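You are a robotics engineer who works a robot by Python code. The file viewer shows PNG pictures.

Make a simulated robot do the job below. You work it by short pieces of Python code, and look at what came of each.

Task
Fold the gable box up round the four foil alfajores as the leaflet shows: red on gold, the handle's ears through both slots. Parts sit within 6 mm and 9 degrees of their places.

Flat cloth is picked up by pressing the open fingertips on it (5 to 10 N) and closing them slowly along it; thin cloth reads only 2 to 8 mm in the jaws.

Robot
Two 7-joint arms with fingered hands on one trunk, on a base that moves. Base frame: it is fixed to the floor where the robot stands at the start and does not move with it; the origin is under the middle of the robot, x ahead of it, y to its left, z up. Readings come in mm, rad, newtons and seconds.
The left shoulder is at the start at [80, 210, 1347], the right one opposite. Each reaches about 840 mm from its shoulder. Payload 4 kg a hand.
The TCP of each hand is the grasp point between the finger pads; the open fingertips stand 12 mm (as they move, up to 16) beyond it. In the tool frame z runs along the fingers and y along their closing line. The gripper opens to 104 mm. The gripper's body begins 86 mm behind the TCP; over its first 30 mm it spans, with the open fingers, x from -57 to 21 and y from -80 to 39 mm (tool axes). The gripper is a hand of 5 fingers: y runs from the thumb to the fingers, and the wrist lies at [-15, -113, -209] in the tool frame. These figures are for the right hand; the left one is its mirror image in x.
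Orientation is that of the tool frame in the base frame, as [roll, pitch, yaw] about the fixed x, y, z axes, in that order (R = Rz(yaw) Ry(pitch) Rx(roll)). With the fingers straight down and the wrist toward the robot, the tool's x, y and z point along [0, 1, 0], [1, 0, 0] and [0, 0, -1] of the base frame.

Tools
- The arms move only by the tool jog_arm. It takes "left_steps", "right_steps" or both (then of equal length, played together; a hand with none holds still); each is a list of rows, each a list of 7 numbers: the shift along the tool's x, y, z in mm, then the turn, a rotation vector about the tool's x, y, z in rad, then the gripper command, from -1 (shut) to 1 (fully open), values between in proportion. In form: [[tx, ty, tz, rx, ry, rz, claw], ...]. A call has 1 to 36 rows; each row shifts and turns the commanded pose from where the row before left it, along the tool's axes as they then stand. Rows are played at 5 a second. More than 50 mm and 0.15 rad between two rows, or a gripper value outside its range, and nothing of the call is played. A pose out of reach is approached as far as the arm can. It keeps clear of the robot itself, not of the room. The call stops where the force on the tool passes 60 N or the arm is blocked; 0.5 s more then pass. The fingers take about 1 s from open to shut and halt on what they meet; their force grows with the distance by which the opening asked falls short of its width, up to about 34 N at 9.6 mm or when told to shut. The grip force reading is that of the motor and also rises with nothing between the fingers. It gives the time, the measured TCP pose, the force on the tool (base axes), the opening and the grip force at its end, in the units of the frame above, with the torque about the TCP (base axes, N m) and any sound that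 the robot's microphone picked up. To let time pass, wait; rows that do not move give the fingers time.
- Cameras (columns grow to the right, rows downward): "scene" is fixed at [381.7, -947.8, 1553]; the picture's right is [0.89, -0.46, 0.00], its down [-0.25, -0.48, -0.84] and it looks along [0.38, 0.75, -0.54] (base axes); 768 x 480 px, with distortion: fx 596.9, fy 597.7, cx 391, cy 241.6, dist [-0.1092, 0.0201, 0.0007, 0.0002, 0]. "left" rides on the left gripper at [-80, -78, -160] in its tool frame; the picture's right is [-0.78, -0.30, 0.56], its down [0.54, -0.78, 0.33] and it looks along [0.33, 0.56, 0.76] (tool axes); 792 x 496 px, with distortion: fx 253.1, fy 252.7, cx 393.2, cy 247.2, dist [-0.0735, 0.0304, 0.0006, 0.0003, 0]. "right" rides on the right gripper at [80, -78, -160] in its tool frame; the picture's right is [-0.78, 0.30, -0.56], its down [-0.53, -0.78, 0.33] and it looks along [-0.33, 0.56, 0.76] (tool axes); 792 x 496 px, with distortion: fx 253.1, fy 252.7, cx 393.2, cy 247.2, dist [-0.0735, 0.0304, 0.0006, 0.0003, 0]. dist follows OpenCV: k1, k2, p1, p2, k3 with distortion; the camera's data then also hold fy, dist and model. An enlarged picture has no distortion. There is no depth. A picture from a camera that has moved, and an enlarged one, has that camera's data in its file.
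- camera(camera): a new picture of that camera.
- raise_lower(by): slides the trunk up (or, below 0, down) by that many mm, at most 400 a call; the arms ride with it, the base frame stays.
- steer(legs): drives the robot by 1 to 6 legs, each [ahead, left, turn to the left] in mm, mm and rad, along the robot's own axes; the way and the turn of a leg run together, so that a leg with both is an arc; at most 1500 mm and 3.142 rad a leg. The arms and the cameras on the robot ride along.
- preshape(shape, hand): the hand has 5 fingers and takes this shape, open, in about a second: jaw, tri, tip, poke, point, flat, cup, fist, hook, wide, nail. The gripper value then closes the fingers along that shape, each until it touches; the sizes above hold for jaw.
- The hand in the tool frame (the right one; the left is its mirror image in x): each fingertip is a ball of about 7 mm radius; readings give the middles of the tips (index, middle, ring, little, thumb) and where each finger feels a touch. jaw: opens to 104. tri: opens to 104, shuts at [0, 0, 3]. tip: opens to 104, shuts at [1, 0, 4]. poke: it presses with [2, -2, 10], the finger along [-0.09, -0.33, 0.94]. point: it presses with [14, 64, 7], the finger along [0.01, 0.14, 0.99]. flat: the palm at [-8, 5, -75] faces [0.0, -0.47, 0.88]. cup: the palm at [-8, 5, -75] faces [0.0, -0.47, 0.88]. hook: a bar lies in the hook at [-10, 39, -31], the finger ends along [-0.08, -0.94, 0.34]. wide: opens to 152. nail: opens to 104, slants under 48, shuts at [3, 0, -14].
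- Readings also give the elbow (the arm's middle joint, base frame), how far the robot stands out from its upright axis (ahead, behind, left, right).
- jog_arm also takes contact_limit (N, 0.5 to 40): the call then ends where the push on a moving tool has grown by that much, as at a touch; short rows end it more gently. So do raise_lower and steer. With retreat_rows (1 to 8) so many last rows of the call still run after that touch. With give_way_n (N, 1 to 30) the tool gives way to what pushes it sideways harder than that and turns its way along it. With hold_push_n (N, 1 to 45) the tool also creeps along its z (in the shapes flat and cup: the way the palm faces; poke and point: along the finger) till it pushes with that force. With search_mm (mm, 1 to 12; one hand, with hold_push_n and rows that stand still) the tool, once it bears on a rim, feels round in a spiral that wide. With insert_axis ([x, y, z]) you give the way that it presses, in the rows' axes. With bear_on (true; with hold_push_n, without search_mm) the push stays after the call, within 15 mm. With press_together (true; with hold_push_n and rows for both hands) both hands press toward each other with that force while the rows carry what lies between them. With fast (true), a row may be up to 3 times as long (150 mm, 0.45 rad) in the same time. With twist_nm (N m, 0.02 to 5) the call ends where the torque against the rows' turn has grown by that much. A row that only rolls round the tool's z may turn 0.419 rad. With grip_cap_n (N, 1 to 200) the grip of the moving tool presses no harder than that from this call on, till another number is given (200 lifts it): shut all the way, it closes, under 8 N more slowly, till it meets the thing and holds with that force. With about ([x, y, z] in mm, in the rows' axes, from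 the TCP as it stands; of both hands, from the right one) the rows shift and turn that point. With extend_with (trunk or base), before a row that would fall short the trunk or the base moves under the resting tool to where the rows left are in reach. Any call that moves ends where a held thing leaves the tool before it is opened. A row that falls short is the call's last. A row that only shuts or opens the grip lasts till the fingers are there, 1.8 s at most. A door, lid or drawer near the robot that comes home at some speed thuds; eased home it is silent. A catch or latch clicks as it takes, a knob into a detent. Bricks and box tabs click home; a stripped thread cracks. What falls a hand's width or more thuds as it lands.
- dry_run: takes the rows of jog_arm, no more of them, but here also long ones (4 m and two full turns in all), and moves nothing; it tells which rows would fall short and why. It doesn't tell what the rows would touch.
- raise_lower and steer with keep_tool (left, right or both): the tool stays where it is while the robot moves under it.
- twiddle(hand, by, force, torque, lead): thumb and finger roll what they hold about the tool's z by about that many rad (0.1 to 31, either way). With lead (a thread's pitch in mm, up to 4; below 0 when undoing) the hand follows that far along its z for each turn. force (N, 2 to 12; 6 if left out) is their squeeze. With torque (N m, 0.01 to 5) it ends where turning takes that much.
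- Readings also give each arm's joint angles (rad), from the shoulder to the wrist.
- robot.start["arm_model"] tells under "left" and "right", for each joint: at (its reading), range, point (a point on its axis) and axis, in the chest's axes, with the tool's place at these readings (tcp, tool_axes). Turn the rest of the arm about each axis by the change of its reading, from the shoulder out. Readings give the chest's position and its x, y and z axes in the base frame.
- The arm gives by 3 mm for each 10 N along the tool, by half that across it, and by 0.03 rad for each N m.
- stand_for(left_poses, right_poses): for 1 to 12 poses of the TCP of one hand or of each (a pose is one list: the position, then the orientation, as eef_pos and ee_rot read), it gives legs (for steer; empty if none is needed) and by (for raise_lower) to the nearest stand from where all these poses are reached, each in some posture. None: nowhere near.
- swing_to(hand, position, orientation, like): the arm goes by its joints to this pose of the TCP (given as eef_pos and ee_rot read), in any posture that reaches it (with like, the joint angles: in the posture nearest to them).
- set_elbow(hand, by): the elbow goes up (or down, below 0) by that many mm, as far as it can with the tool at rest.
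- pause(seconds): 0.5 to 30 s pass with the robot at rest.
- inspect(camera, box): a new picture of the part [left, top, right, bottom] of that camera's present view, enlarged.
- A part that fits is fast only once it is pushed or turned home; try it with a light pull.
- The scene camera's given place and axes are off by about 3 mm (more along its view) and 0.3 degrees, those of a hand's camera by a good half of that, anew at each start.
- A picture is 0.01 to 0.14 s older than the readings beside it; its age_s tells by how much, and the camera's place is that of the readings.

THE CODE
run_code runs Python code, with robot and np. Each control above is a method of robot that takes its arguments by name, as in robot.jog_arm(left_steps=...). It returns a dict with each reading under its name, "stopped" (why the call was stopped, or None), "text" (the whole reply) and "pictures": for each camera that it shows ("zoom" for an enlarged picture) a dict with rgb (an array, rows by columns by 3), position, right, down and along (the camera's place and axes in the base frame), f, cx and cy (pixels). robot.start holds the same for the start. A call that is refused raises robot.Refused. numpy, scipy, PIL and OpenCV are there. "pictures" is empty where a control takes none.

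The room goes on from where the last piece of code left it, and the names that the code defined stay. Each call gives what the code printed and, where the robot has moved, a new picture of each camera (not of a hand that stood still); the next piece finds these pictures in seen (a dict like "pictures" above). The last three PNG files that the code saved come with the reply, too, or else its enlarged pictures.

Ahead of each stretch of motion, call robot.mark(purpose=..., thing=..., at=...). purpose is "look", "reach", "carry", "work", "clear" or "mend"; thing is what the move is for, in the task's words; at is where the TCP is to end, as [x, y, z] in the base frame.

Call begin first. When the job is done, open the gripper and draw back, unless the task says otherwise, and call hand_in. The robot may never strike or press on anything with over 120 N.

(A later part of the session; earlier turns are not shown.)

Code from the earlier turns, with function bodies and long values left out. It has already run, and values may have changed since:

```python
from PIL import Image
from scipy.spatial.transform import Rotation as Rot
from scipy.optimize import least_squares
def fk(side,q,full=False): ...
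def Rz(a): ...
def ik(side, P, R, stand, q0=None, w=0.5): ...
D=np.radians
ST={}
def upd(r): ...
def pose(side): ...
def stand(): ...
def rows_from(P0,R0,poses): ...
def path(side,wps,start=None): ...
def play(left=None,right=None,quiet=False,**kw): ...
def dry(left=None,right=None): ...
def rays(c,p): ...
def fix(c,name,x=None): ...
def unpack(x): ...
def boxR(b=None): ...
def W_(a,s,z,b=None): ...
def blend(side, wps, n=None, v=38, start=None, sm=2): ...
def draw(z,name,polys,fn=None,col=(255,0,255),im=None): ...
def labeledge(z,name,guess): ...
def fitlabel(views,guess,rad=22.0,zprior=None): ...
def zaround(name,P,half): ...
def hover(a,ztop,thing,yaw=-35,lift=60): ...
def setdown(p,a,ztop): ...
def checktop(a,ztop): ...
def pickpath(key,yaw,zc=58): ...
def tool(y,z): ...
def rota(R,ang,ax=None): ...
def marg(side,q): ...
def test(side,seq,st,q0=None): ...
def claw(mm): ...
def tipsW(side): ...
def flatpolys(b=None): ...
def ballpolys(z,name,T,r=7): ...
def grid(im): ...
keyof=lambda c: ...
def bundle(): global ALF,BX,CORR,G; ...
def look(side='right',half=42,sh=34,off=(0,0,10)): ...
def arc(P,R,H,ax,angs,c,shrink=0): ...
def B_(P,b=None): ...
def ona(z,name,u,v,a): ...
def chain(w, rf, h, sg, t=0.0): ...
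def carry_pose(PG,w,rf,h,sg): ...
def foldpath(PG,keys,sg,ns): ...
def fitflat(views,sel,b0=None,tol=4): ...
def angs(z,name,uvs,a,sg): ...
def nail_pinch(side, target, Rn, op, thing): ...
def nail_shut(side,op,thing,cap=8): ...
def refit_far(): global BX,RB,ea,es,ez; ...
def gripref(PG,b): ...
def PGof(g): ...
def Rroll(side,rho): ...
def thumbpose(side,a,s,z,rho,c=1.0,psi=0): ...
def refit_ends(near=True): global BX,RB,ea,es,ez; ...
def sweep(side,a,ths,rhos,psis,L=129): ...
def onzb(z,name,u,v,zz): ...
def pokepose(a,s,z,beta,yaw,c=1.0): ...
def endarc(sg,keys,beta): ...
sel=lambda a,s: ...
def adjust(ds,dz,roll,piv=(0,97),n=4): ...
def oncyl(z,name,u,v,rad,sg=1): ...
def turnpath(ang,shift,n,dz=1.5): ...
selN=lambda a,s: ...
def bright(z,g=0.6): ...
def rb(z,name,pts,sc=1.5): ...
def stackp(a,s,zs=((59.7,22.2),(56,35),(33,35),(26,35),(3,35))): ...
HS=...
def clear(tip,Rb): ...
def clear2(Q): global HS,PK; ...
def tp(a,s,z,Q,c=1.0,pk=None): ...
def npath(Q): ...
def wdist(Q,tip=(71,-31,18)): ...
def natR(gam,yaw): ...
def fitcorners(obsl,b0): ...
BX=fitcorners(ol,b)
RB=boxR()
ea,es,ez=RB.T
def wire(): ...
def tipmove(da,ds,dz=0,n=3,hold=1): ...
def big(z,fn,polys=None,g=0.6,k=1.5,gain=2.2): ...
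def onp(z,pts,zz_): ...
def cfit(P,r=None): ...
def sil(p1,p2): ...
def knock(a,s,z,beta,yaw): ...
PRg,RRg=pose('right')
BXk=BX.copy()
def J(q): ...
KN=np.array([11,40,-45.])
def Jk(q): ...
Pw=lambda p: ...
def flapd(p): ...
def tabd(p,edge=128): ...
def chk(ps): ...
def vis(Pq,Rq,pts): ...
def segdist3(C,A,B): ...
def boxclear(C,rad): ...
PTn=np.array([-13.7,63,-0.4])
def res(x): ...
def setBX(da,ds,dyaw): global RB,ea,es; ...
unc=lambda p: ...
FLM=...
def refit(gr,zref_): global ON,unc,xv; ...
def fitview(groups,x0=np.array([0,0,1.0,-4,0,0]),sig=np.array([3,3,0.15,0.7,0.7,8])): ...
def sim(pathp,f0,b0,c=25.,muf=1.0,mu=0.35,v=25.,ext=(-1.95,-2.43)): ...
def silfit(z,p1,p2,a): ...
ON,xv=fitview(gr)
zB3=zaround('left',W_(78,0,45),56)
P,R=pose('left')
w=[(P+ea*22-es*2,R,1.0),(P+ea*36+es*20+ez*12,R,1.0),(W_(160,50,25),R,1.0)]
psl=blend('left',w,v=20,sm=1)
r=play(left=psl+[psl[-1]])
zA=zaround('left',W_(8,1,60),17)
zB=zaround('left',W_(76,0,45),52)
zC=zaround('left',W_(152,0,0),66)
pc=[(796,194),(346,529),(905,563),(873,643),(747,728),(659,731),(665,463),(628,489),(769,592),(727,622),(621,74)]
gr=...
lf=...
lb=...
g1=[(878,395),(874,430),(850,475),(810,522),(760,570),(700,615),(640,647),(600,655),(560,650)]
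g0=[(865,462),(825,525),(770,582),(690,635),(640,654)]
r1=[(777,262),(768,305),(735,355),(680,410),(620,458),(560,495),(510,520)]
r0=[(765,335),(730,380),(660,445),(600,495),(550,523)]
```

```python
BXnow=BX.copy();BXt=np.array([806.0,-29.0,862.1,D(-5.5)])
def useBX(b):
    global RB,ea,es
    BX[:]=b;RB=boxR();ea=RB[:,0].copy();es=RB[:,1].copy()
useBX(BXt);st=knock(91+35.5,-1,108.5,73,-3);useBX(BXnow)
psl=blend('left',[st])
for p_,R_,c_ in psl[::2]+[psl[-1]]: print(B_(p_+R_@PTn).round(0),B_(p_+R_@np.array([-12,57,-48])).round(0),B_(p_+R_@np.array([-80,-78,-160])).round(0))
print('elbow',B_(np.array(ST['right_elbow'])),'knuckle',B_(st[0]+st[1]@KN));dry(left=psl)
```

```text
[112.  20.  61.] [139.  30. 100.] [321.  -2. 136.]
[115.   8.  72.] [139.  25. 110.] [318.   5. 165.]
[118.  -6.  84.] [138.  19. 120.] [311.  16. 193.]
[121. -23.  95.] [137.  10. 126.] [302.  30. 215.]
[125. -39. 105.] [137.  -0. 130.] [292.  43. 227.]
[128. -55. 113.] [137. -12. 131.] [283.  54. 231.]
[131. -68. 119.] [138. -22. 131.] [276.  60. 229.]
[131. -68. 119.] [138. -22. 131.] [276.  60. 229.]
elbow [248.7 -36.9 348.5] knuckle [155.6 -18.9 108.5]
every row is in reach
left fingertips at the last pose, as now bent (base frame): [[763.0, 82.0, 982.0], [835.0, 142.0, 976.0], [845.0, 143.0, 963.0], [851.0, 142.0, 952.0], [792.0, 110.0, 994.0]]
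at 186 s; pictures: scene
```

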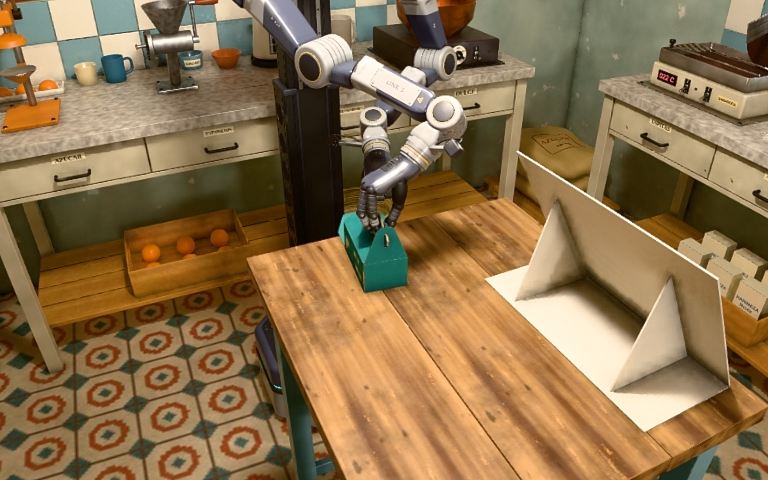

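```python
robot.mark(purpose='mend',thing='alfajor stacks (a softer knock on the box)',at=[float(x) for x in st[0]])
r=play(left=psl)
r=upd(robot.preshape(shape='poke',hand='left'));print(r['stopped'],ST['left_fingertips'],ST['left_joint angles'])
Pr,Rr=pose('right');Qz=Rz(BXt[3]-BXnow[3]);Pe=BXt[:3]+Qz@(Pr-BXnow[:3]);Re=Qz@Rr
psr=path('right',[(Pe,Re,-1,dict(n=6,ease=True))])
print(Pe-Pr);dry(right=psr)
qs,e,el=ik('right',Pe,Re,stand(),np.array(ST['right_joint angles']));print(qs.round(2),e,B_(el))
zs=zaround('scene',W_(20,0,50),56)
im=draw(zs,'scene',wire());Image.fromarray(im).resize((1188,747),Image.LANCZOS).save('z1.png')
```

```text
t 189.2 stopped None
  left [776.0, 141.6, 967.9] [-3.141, 1.272, -0.143] F [-0.3, 0.1, -0.2] gap 95.9 gf 0.0 el [1230.7, 398.1, 1101.2]
  right [799.3, -107.3, 973.0] [2.975, -0.203, -1.701] F [0.2, -0.4, 0.8] gap 0.1 gf 5.0 el [816.3, 191.8, 1210.6]
  > right_touch: [[5.8, 2.5, 4.1], [-10.4, 0.6, 3.2], [-28.0, 1.1, 0.6], [-43.5, 2.3, -22.4], [0.3, -2.5, 4.1]]
  > left joints allow a turn about the tool's z of: [2.443, -0.175]
None [[-2.2, 3.9, 4.3], [9.0, -3.0, -45.9], [24.6, -7.2, -51.7], [39.3, -9.5, -55.8], [-10.6, 1.3, -38.9]] [-1.599, -0.321, 0.667, 1.477, 2.524, -0.157, -0.962]
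[ 2.7 29.9 -0. ]
every row is in reach
right fingertips at the last pose, as now bent (base frame): [[793.0, -84.0, 970.0], [794.0, -67.0, 967.0], [796.0, -50.0, 967.0], [802.0, -33.0, 975.0], [808.0, -79.0, 968.0]]
[-0.6  0.8  0.   0.7 -0.8 -1.8  2.2] 0.0018598904475124235 [286.2 -54.5 298.2]
at 191 s; pictures: scene, left, z1.png
```

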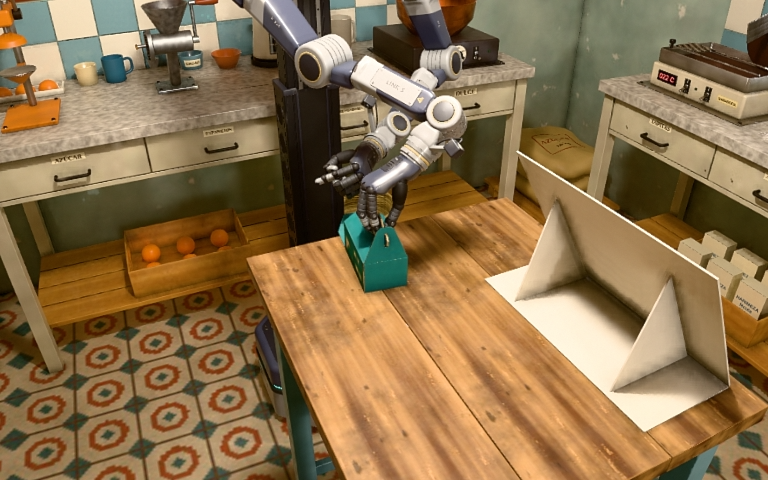

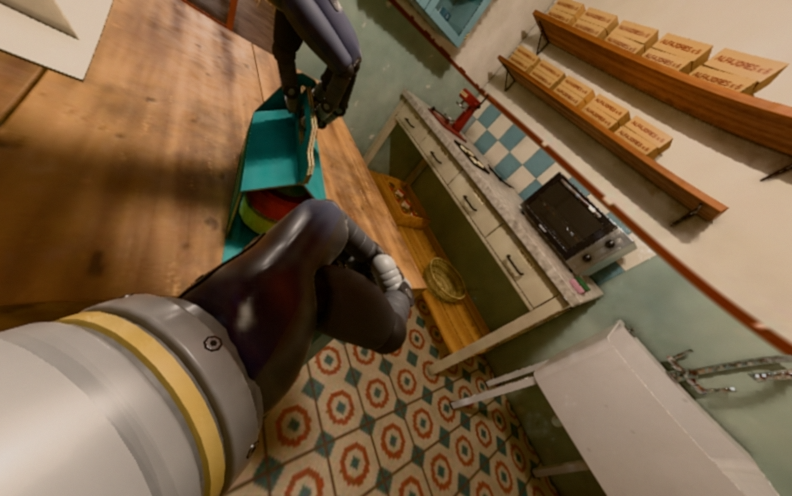

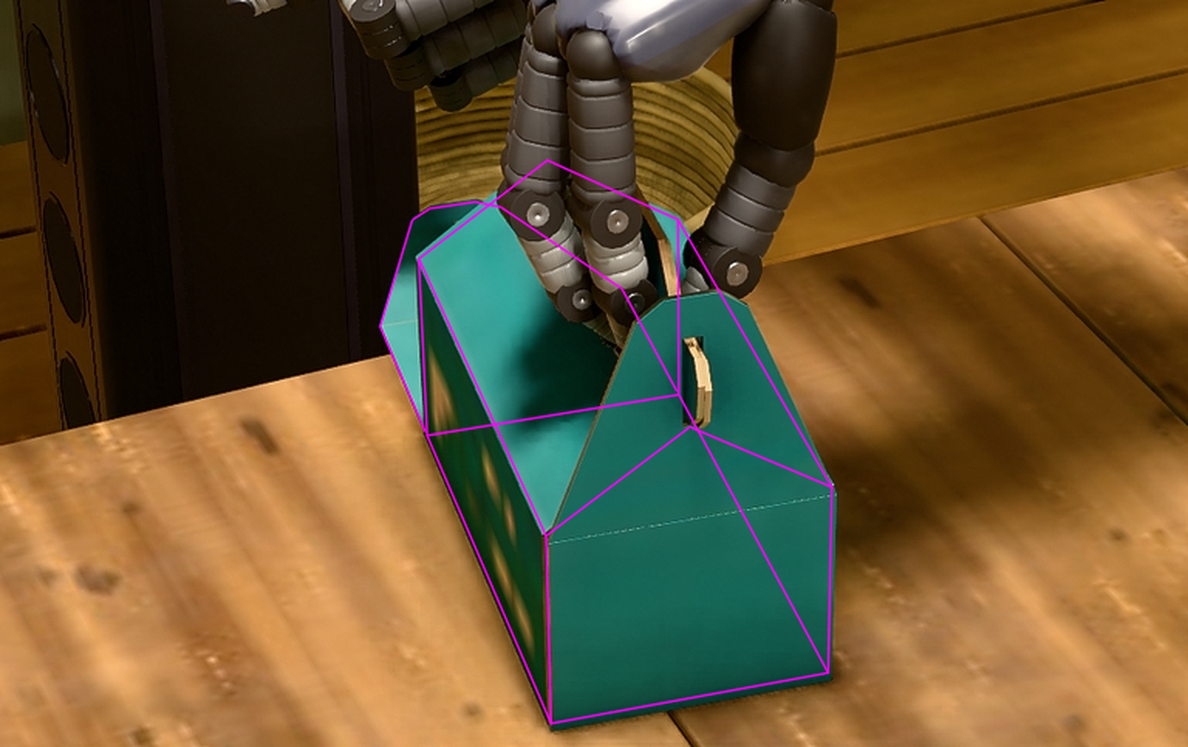

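```python
robot.mark(purpose='mend',thing='box (slide it back toward the table edge)',at=[float(x) for x in Pe])
psr=path('right',[(Pe,Re,-1,dict(n=7,ease=True))])
r=play(right=psr+[psr[-1]],grip_cap_n=16)
useBX(BXt);print(B_(pose('right')[0]),r['right_torque'])
zs=zaround('scene',W_(20,0,50),56)
im=draw(zs,'scene',wire());Image.fromarray(im).resize((1188,747),Image.LANCZOS).save('z1.png')
zl=zaround('left',W_(30,10,85),62);big(zl,'z2.png',wire(),g=0.8,gain=1.3)
```

```text
t 192.6 stopped None
  left [776.1, 141.7, 967.5] [-3.135, 1.274, -0.138] F [-0.2, -0.6, 0.7] gap 0.1 gf 0.0 el [1230.7, 398.1, 1101.2]
  right [801.2, -78.0, 971.8] [2.975, -0.205, -1.616] F [-0.6, -0.9, 1.2] gap 0.1 gf 15.9 el [805.3, 234.8, 1158.5]
  > right_touch: [[5.9, 4.2, 5.3], [-11.6, 1.1, 3.2], [-25.8, -2.1, 0.2], -, [0.5, -0.6, 2.8]]
  > right joints allow a turn about the tool's z of: [0.698, -4.538]
[-49.2  -0.1 109.7] [-0.06, 0.0, -0.02]
at 193 s; pictures: scene, right, z1.png, z2.png
```

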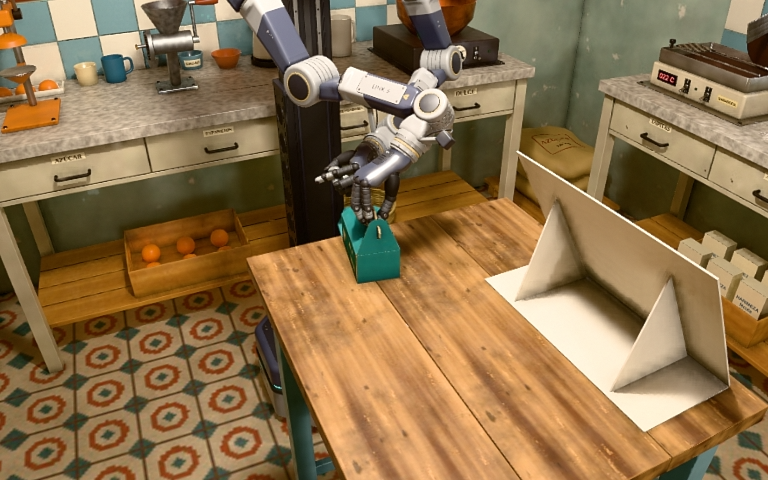

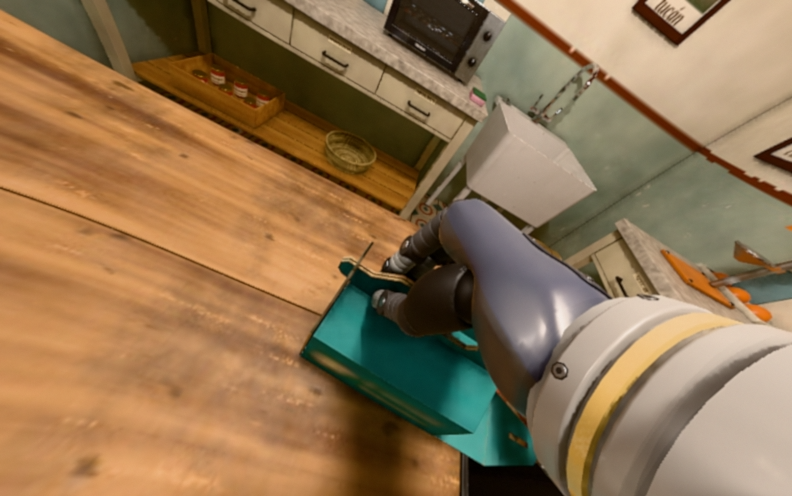

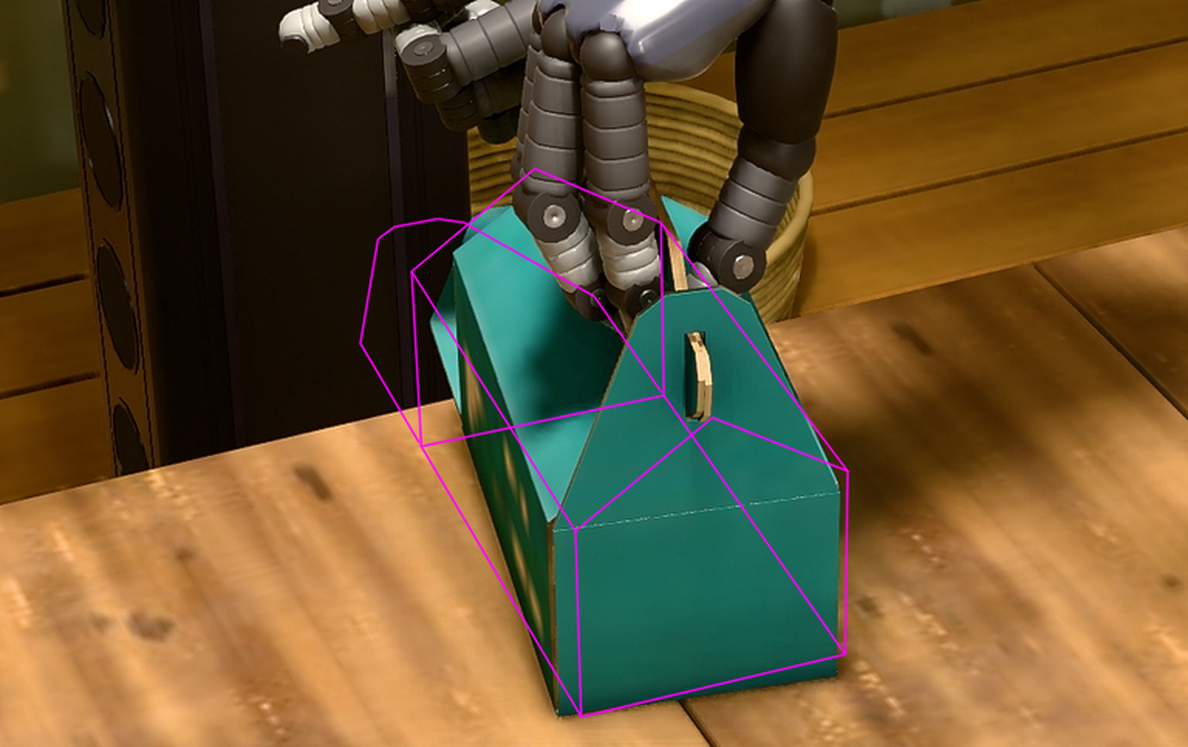

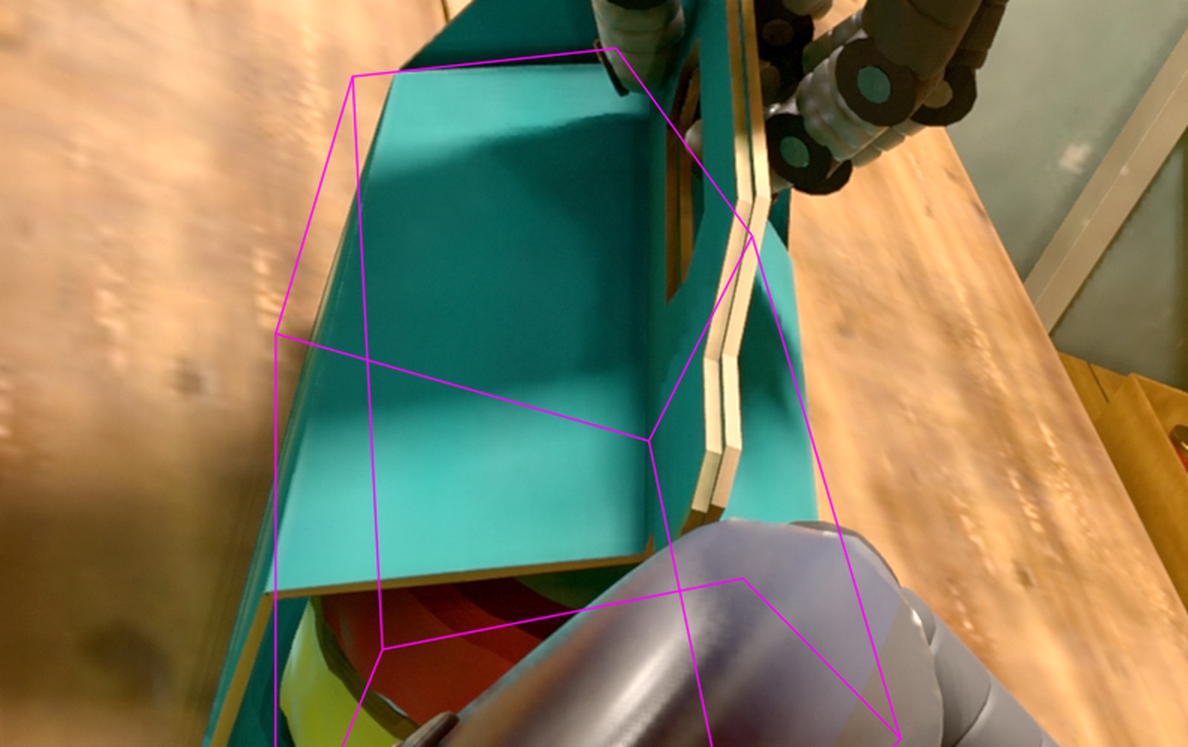

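```python
def fitpose(items,dz=-1.0):
    dat=[]
    for z,n,p,m in items:
        c=fix(z,n);d=rays(c,(np.array([p],float)+0.5)/1.5-0.5)[0];dat.append((c['position'],d/np.linalg.norm(d),np.array(m,float),1.0 if n!='scene' else 0.5))
    def f(x):
        b=np.array([x[0],x[1],BX[2]+x[3],x[2]/100]);e=[]
        for o,d,m,w in dat:
            v=W_(*m,b)-o;e+=list(w*(v-d*(v@d)))
        return np.r_[e,(x[3]-dz)*0.7]
    s=least_squares(f,[BX[0],BX[1],BX[3]*100,dz]);print(s.x[:2],np.degrees(s.x[2]/100).round(2),s.x[3].round(1),np.linalg.norm(s.fun[:-1].reshape(-1,3),axis=1).round(1))
    return np.array([s.x[0],s.x[1],BX[2],s.x[2]/100])
itL=[(zl,'left',(270,597),(77.7,41.7,64.85)),(zl,'left',(398,72),(-77.7,42,65.5)),(zl,'left',(712,512),(91,0,114)),(zl,'left',(722,357),(66.1,0,119.5)),(zl,'left',(752,200),(48.2,0,134.5))]
itS=[(zs,'scene',(553,530),(-81,-41.7,65)),(zs,'scene',(840,492),(-81,41.7,65)),(zs,'scene',(455,254),(77.7,-42.3,65.3)),(zs,'scene',(430,322),(145.9,-41.7,0))]
bL=fitpose(itL);bS=fitpose(itS,0);useBX(bL)
zref=zaround('left',W_(62,25,35),30);big(zref,'z1.png');big(zref,'z2.png',wire()+stackp(32,-0.6)[3:]+stackp(34,-0.7)[:3])
P,R=pose('left');print('knuckle',B_(P+R@KN),'right',B_(pose('right')[0]))
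```

```text
[809.2 -29.9] -13.51 0.1 [0.6 1.  1.2 0.6 1.2]
[812.3 -40.7] -13.26 0.2 [0.6 0.9 0.7 0.4]
knuckle [123.5 -22.5 108. ] right [-48.7   3.5 109.7]
at 193 s; pictures: z1.png, z2.png
```

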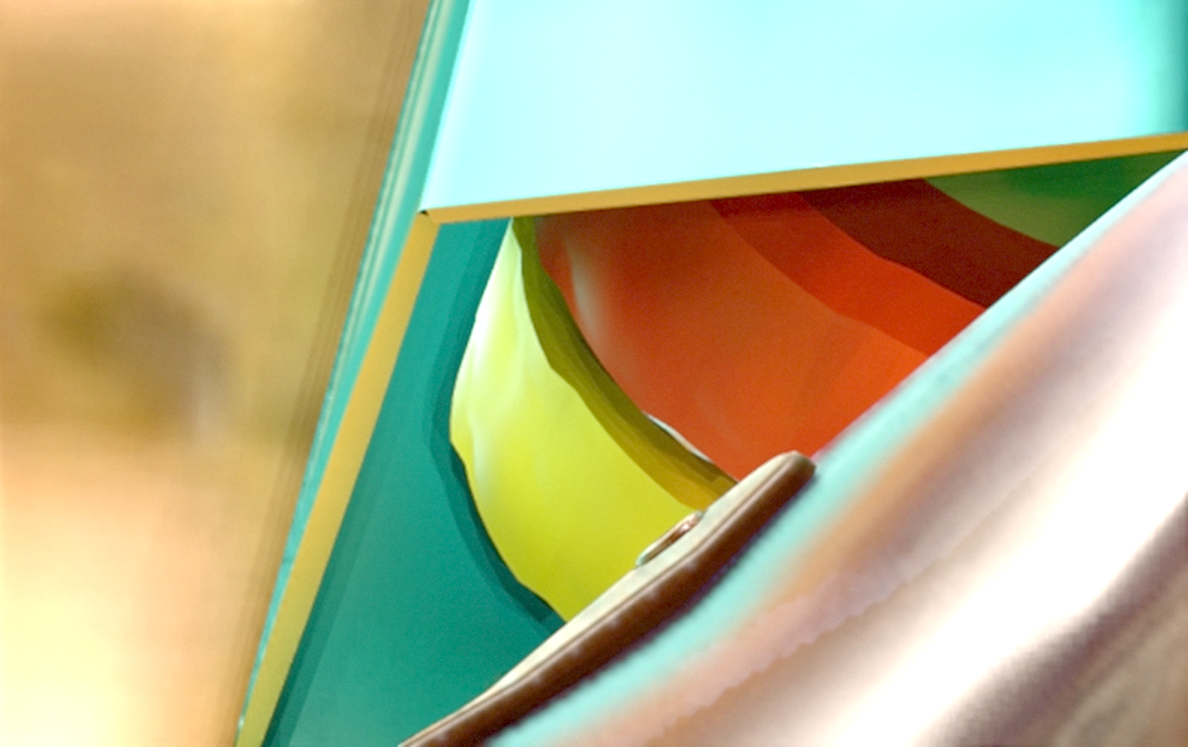

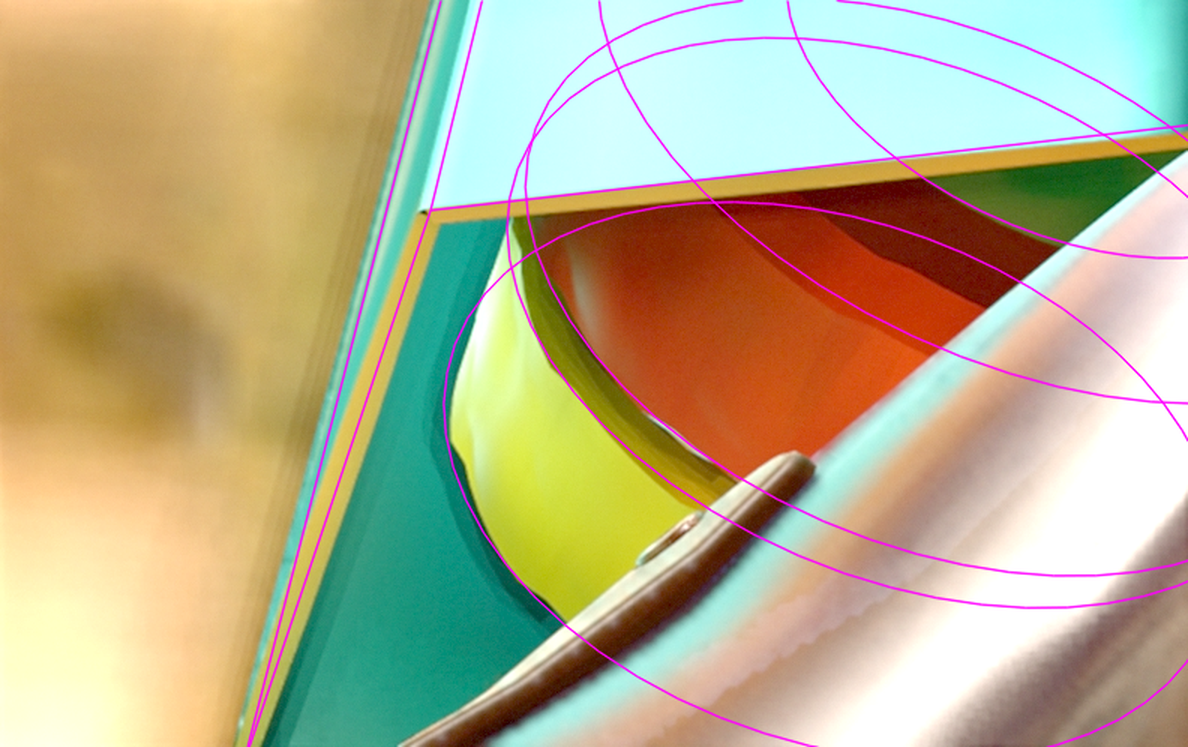

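```python
def gripR(pitch,da=0,s=2.0,z=110.3): return W_(-49.5+da,s,z),Rot.from_rotvec(es*D(-pitch)).as_matrix()@Rz(BX[3]-BXk[3])@RRg
for pitch in(0,3,6):
    P0_,R0_=gripR(pitch);P1_,R1_=gripR(pitch,-19)
    pp=path('right',[(P0_,R0_,-0.55,dict(n=4)),(P1_,R1_,-0.55,dict(n=3)),(P1_-ea*6,R1_,-0.55,dict(n=1))])
    print(pitch,robot.dry_run(right_steps=rows_from(*pose('right'),pp))['text'].split('\n')[0][:230])
    qs,e,el=ik('right',P1_,R1_,stand(),np.array(ST['right_joint angles']));print('  ',qs.round(2),round(e,2),B_(el))
```

```text
0 right hand would fall short: row 5, 6, 7, 8 (row 5: joint 4 at its end (1 is at the shoulder); short by 6.0 mm and 0.0 rad; the last pose is in reach with the trunk moved by -100.0 mm; with extend_with the robot looks for a place 
   [-0.5  1.2  0.2  0.1 -0.8 -1.7  2.3] 11.72 [193.2 -39.1 383.2]
3 right hand would fall short: row 6, 7, 8 (row 6: joint 4 at its end (1 is at the shoulder); short by 4.0 mm and 0.0 rad; the last pose is in reach with the trunk moved by -50.0 mm; with extend_with the robot looks for a place from
   [-0.5  1.2  0.1  0.1 -0.8 -1.7  2.3] 7.33 [195.2 -38.  381.4]
6 right hand would fall short: row 8 (row 8: joint 4 at its end (1 is at the shoulder); short by 7.0 mm and 0.0 rad; the last pose is in reach with the trunk moved by -50.0 mm; with extend_with the robot looks for a place from which
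   [-0.5  1.2  0.1  0.1 -0.8 -1.7  2.4] 3.15 [197.4 -36.9 379.5]
at 193 s; pictures: scene
```

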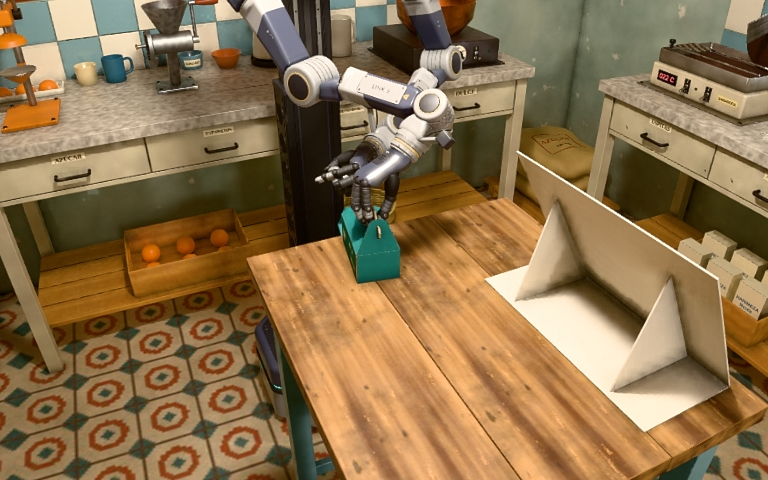

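```python
PRg2,RRg2=pose('right');BXk2=BX.copy()
st=knock(91+35.5,-0.5,108.5,73,-4);psl=path('left',[(*st,dict(n=4,ease=True))])
psr=[(PRg2,RRg2,-0.9),(PRg2+ez*0.4,RRg2,-0.7),(PRg2+ez*0.6,RRg2,-0.52),(PRg2+ez*0.6,RRg2,-0.52)]
dry(left=psl,right=psr)
robot.mark(purpose='mend',thing='alfajor stacks (a softer knock on the box)',at=[float(x) for x in st[0]])
r=play(left=psl+[psl[-1]],right=psr)
P,R=pose('left');print('knuckle',B_(P+R@KN),ST['left_joint angles'],[B_(t) for t in tipsW('right')])
zl=zaround('left',W_(30,10,85),62);big(zl,'z1.png',wire(),g=0.8,gain=1.3)
zref=zaround('left',W_(62,25,35),30);big(zref,'z2.png')
```

```text
every row is in reach
left fingertips at the last pose, as now bent (base frame): [[803.0, 148.0, 970.0], [853.0, 136.0, 974.0], [866.0, 135.0, 961.0], [876.0, 134.0, 951.0], [843.0, 138.0, 987.0]]
right fingertips at the last pose, as now bent (base frame): [[792.0, -83.0, 970.0], [795.0, -66.0, 967.0], [799.0, -50.0, 969.0], [803.0, -34.0, 976.0], [807.0, -79.0, 969.0]]
t 194.1 stopped None
  left [806.5, 146.7, 969.2] [3.14, 1.277, -0.307] F [-0.4, -0.7, 0.3] gap 0.1 gf 0.2 el [1258.0, 377.2, 1110.7]
  right [801.2, -77.9, 972.8] [2.975, -0.205, -1.616] F [0.5, 0.6, 0.4] gap 24.3 gf 0.0 el [803.8, 232.8, 1157.5]
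  > left joints allow a turn about the tool's z of: [0.698, 0.0]
  > right joints allow a turn about the tool's z of: [0.698, -4.538]
knuckle [127.9  -0.5 109.6] [-1.744, -0.426, 0.848, 1.461, 2.269, -0.37, -0.651] [array([-58.5, -15.6, 111.2]), array([-41.6, -18.7, 107.7]), array([-26.2, -20.3, 108. ]), array([ -9.3, -24.7, 117.5]), array([-46. ,  23.5, 104.4])]
at 194 s; pictures: scene, right, left, z1.png, z2.png
```

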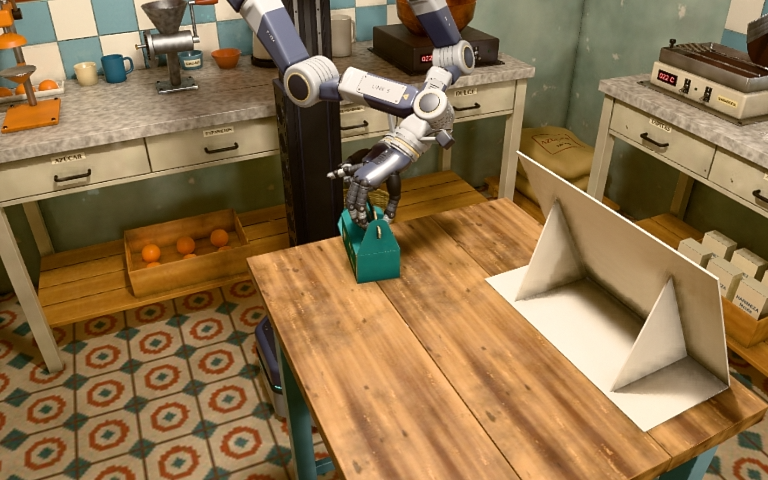

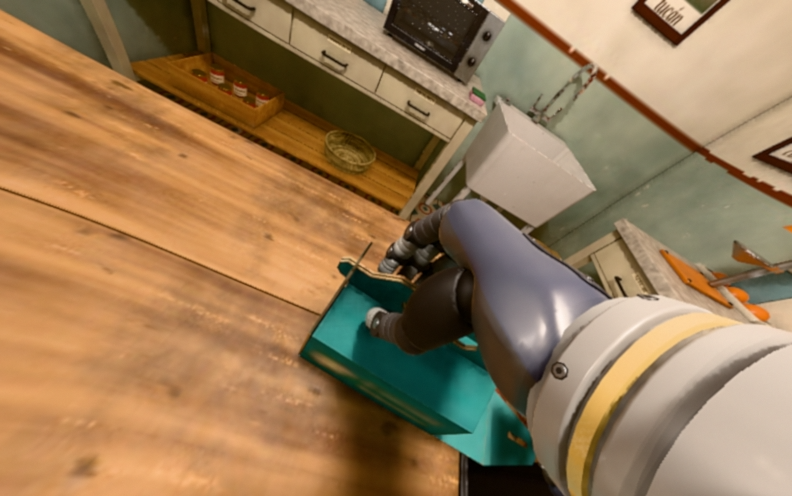

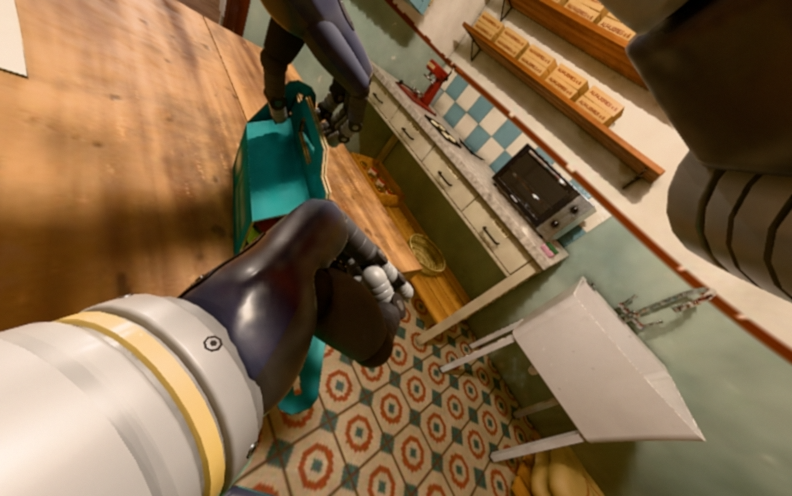

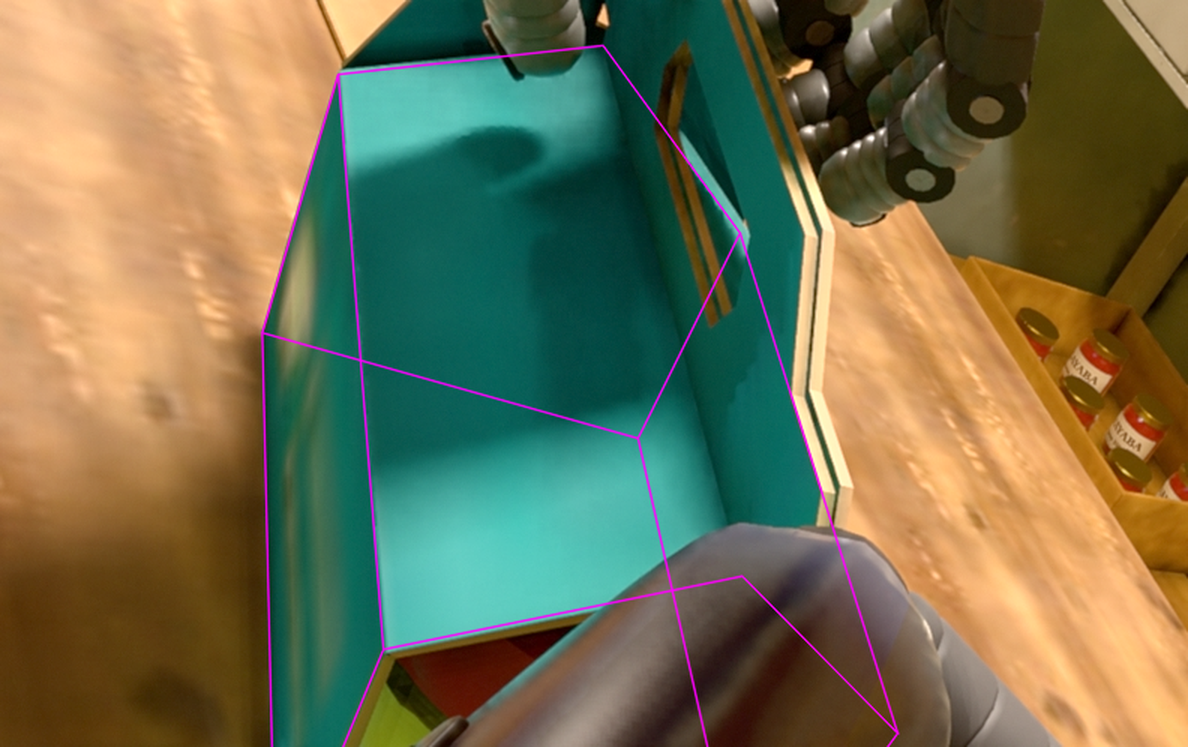

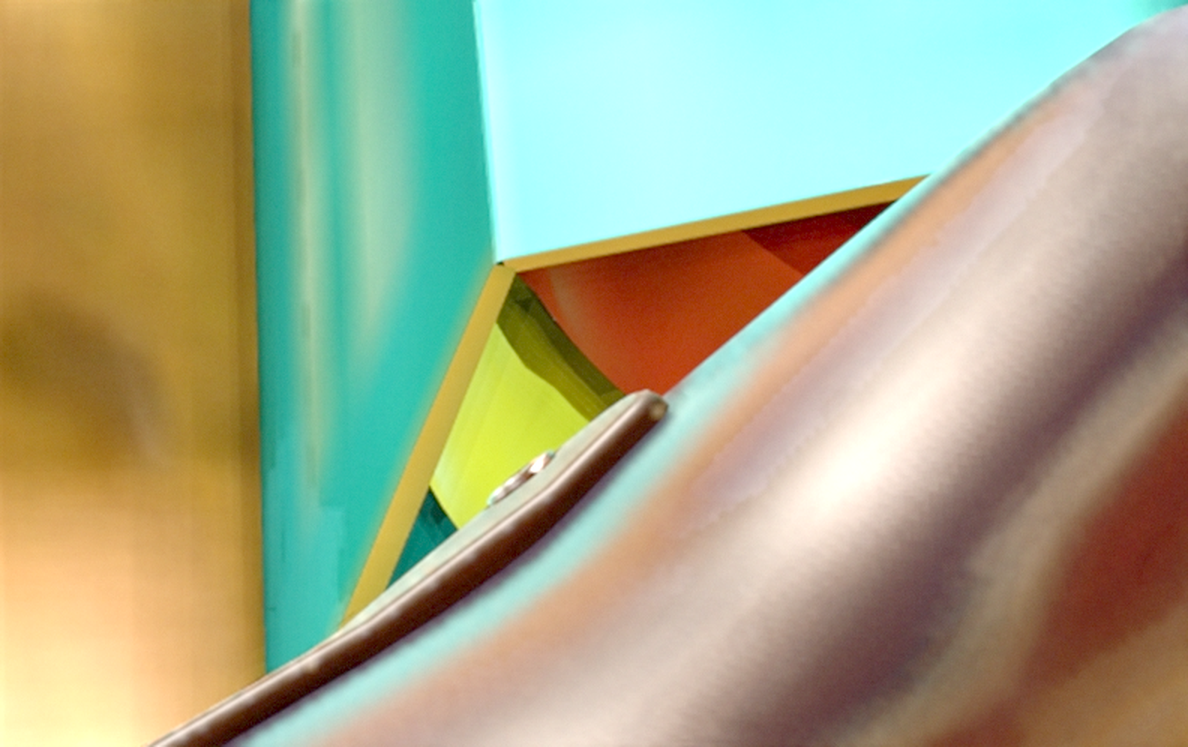

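```python
P,R=pose('left');q=np.array(ST['left_joint angles']);sd=stand();Rb=Rz(sd[2]);p0,r0=fk('left',q)
qq=q.copy();poses={};TOT=55.6;N=56
for k in range(1,N+1):
    M=Jk(qq);A=np.vstack([M[:3],3.5*M[3:],np.eye(7)*1.0]);qq+=np.linalg.lstsq(A,np.r_[Rb.T@(-ea)*TOT/N,np.zeros(10)],rcond=None)[0]
    p1,r1=fk('left',qq);Rn=(Rb@r1@r0.T@Rb.T)@R;poses[k]=(P+R@KN-ea*k*TOT/N-Rn@KN,Rn,1.0)
print((qq-q).round(2),np.degrees(Rot.from_matrix(Rn@R.T).as_rotvec()).round(1))
ps=[poses[28],poses[56],poses[56],poses[34],poses[4],knock(140,-4,106,71,2)]
for p_,R_,c_ in ps: print(B_(p_+R_@KN).round(1),B_(p_+R_@np.array([-80,-78,-160])).round(0))
print(B_(np.array(ST['right_elbow'])),B_(pose('right')[0]+pose('right')[1]@np.array([-15,-113,-209])));dry(left=ps)
```

```text
[-0.2  0.1  0.4 -0.1 -0.1 -0.   0. ] [-1.4  1.   4. ]
[100.1  -0.5 109.6] [217.  88. 228.]
[ 72.3  -0.5 109.6] [194.  84. 226.]
[ 72.3  -0.5 109.6] [194.  84. 226.]
[ 94.2  -0.5 109.6] [212.  88. 227.]
[124.   -0.5 109.6] [237.  91. 230.]
[140.  -4. 106.] [261.  71. 229.]
[254.2 -66.5 295.4] [ 31.  136.9 291.1]
every row is in reach
left fingertips at the last pose, as now bent (base frame): [[797.0, 156.0, 964.0], [848.0, 150.0, 970.0], [861.0, 150.0, 958.0], [872.0, 150.0, 948.0], [837.0, 151.0, 983.0]]
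at 194 s; pictures: scene
```

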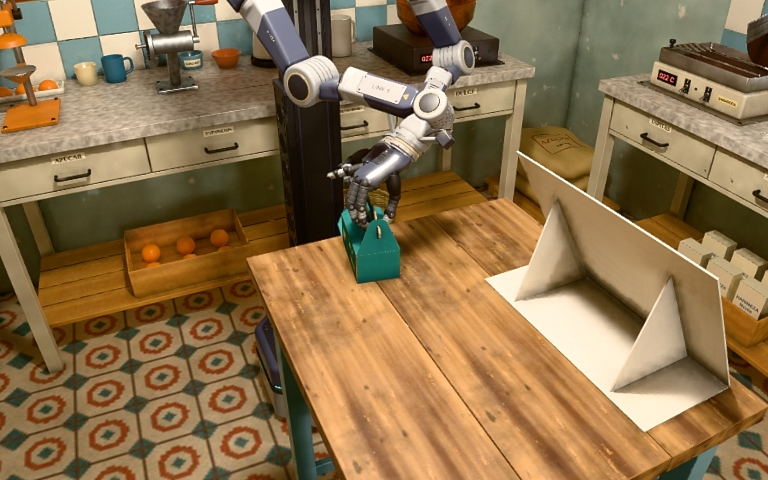

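```python
qq=q.copy();poses={}
for k in range(1,N+1):
    M=Jk(qq);A=np.vstack([M[:3],3.0*M[3:],np.diag([5,1,1,1,1,1,1.])]);qq+=np.linalg.lstsq(A,np.r_[Rb.T@(-ea)*TOT/N,np.zeros(10)],rcond=None)[0]
    p1,r1=fk('left',qq);Rn=(Rb@r1@r0.T@Rb.T)@R;poses[k]=(P+R@KN-ea*k*TOT/N-Rn@KN,Rn,1.0)
print([round(float(v),3) for v in qq-q],np.degrees(Rot.from_matrix(Rn@R.T).as_rotvec()).round(1))
ps=[poses[28],poses[56],poses[56],poses[34],poses[4],knock(140,-2,106,71,-1)]
for p_,R_,c_ in ps: print(B_(p_+R_@KN).round(1),B_(p_+R_@np.array([-80,-78,-160])).round(0))
C=np.array([B_(ps[1][0]+ps[1][1]@h[:3]) for h in HS])+[18.7,0,0];print(boxclear(C,HS[:,3]).round(0))
dry(left=ps)
```

```text
[-0.014, 0.23, 0.247, -0.147, -0.198, -0.079, 0.014] [-2.5  2.4  7. ]
[100.1  -0.5 109.6] [220.  87. 225.]
[ 72.3  -0.5 109.6] [201.  80. 221.]
[ 72.3  -0.5 109.6] [201.  80. 221.]
[ 94.2  -0.5 109.6] [216.  86. 225.]
[124.   -0.5 109.6] [237.  91. 229.]
[140.  -2. 106.] [257.  79. 229.]
[ 46.  36.  26.  12.   7.  18.   7.  29.  36.   3.   6.  29.  41.  20.  37.  24.  37.  54.  65.  74.  82.  37.  41.  38.  77.  75.  88. 125. 142. 148. 150.]
every row is in reach
left fingertips at the last pose, as now bent (base frame): [[802.0, 158.0, 965.0], [852.0, 149.0, 971.0], [865.0, 148.0, 958.0], [876.0, 147.0, 948.0], [841.0, 150.0, 983.0]]
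at 194 s; pictures: scene
```

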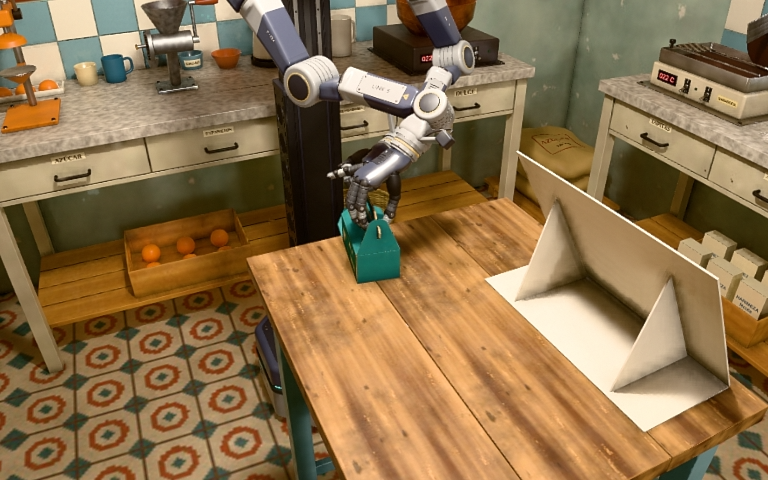

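```python
robot.mark(purpose='mend',thing='alfajor stacks (a softer knock on the box)',at=[float(x) for x in ps[1][0]])
t0=ST['clock'];r=play(left=ps);print(r['clock']-t0,ST['left_joint angles'])
setBX(-18.7,0,0)
zl=zaround('left',W_(30,10,85),62);big(zl,'z1.png',g=0.8,gain=1.3)
zaft=zaround('left',W_(62,25,35),30);big(zaft,'z2.png');big(zaft,'z3.png',wire()+stackp(34.8,-0.6)[3:]+stackp(36.8,-0.7)[:3])
```

```text
t 195.8 stopped None
  left [805.5, 155.3, 962.6] [3.138, 1.236, -0.256] F [-0.5, 0.2, 0.1] gap 0.1 gf 0.0 el [1239.1, 414.0, 1104.3]
  right [801.2, -78.0, 972.7] [2.975, -0.205, -1.616] F [0.0, 0.2, 0.2] gap 25.8 gf 0.0 el [805.6, 230.4, 1159.4]
  > left joints allow a turn about the tool's z of: [2.443, 0.0]
1.700000000000017 [-1.454, -0.367, 0.644, 1.506, 2.016, -0.34, -0.531]
at 196 s; pictures: scene, left, z1.png, z2.png, z3.png
```

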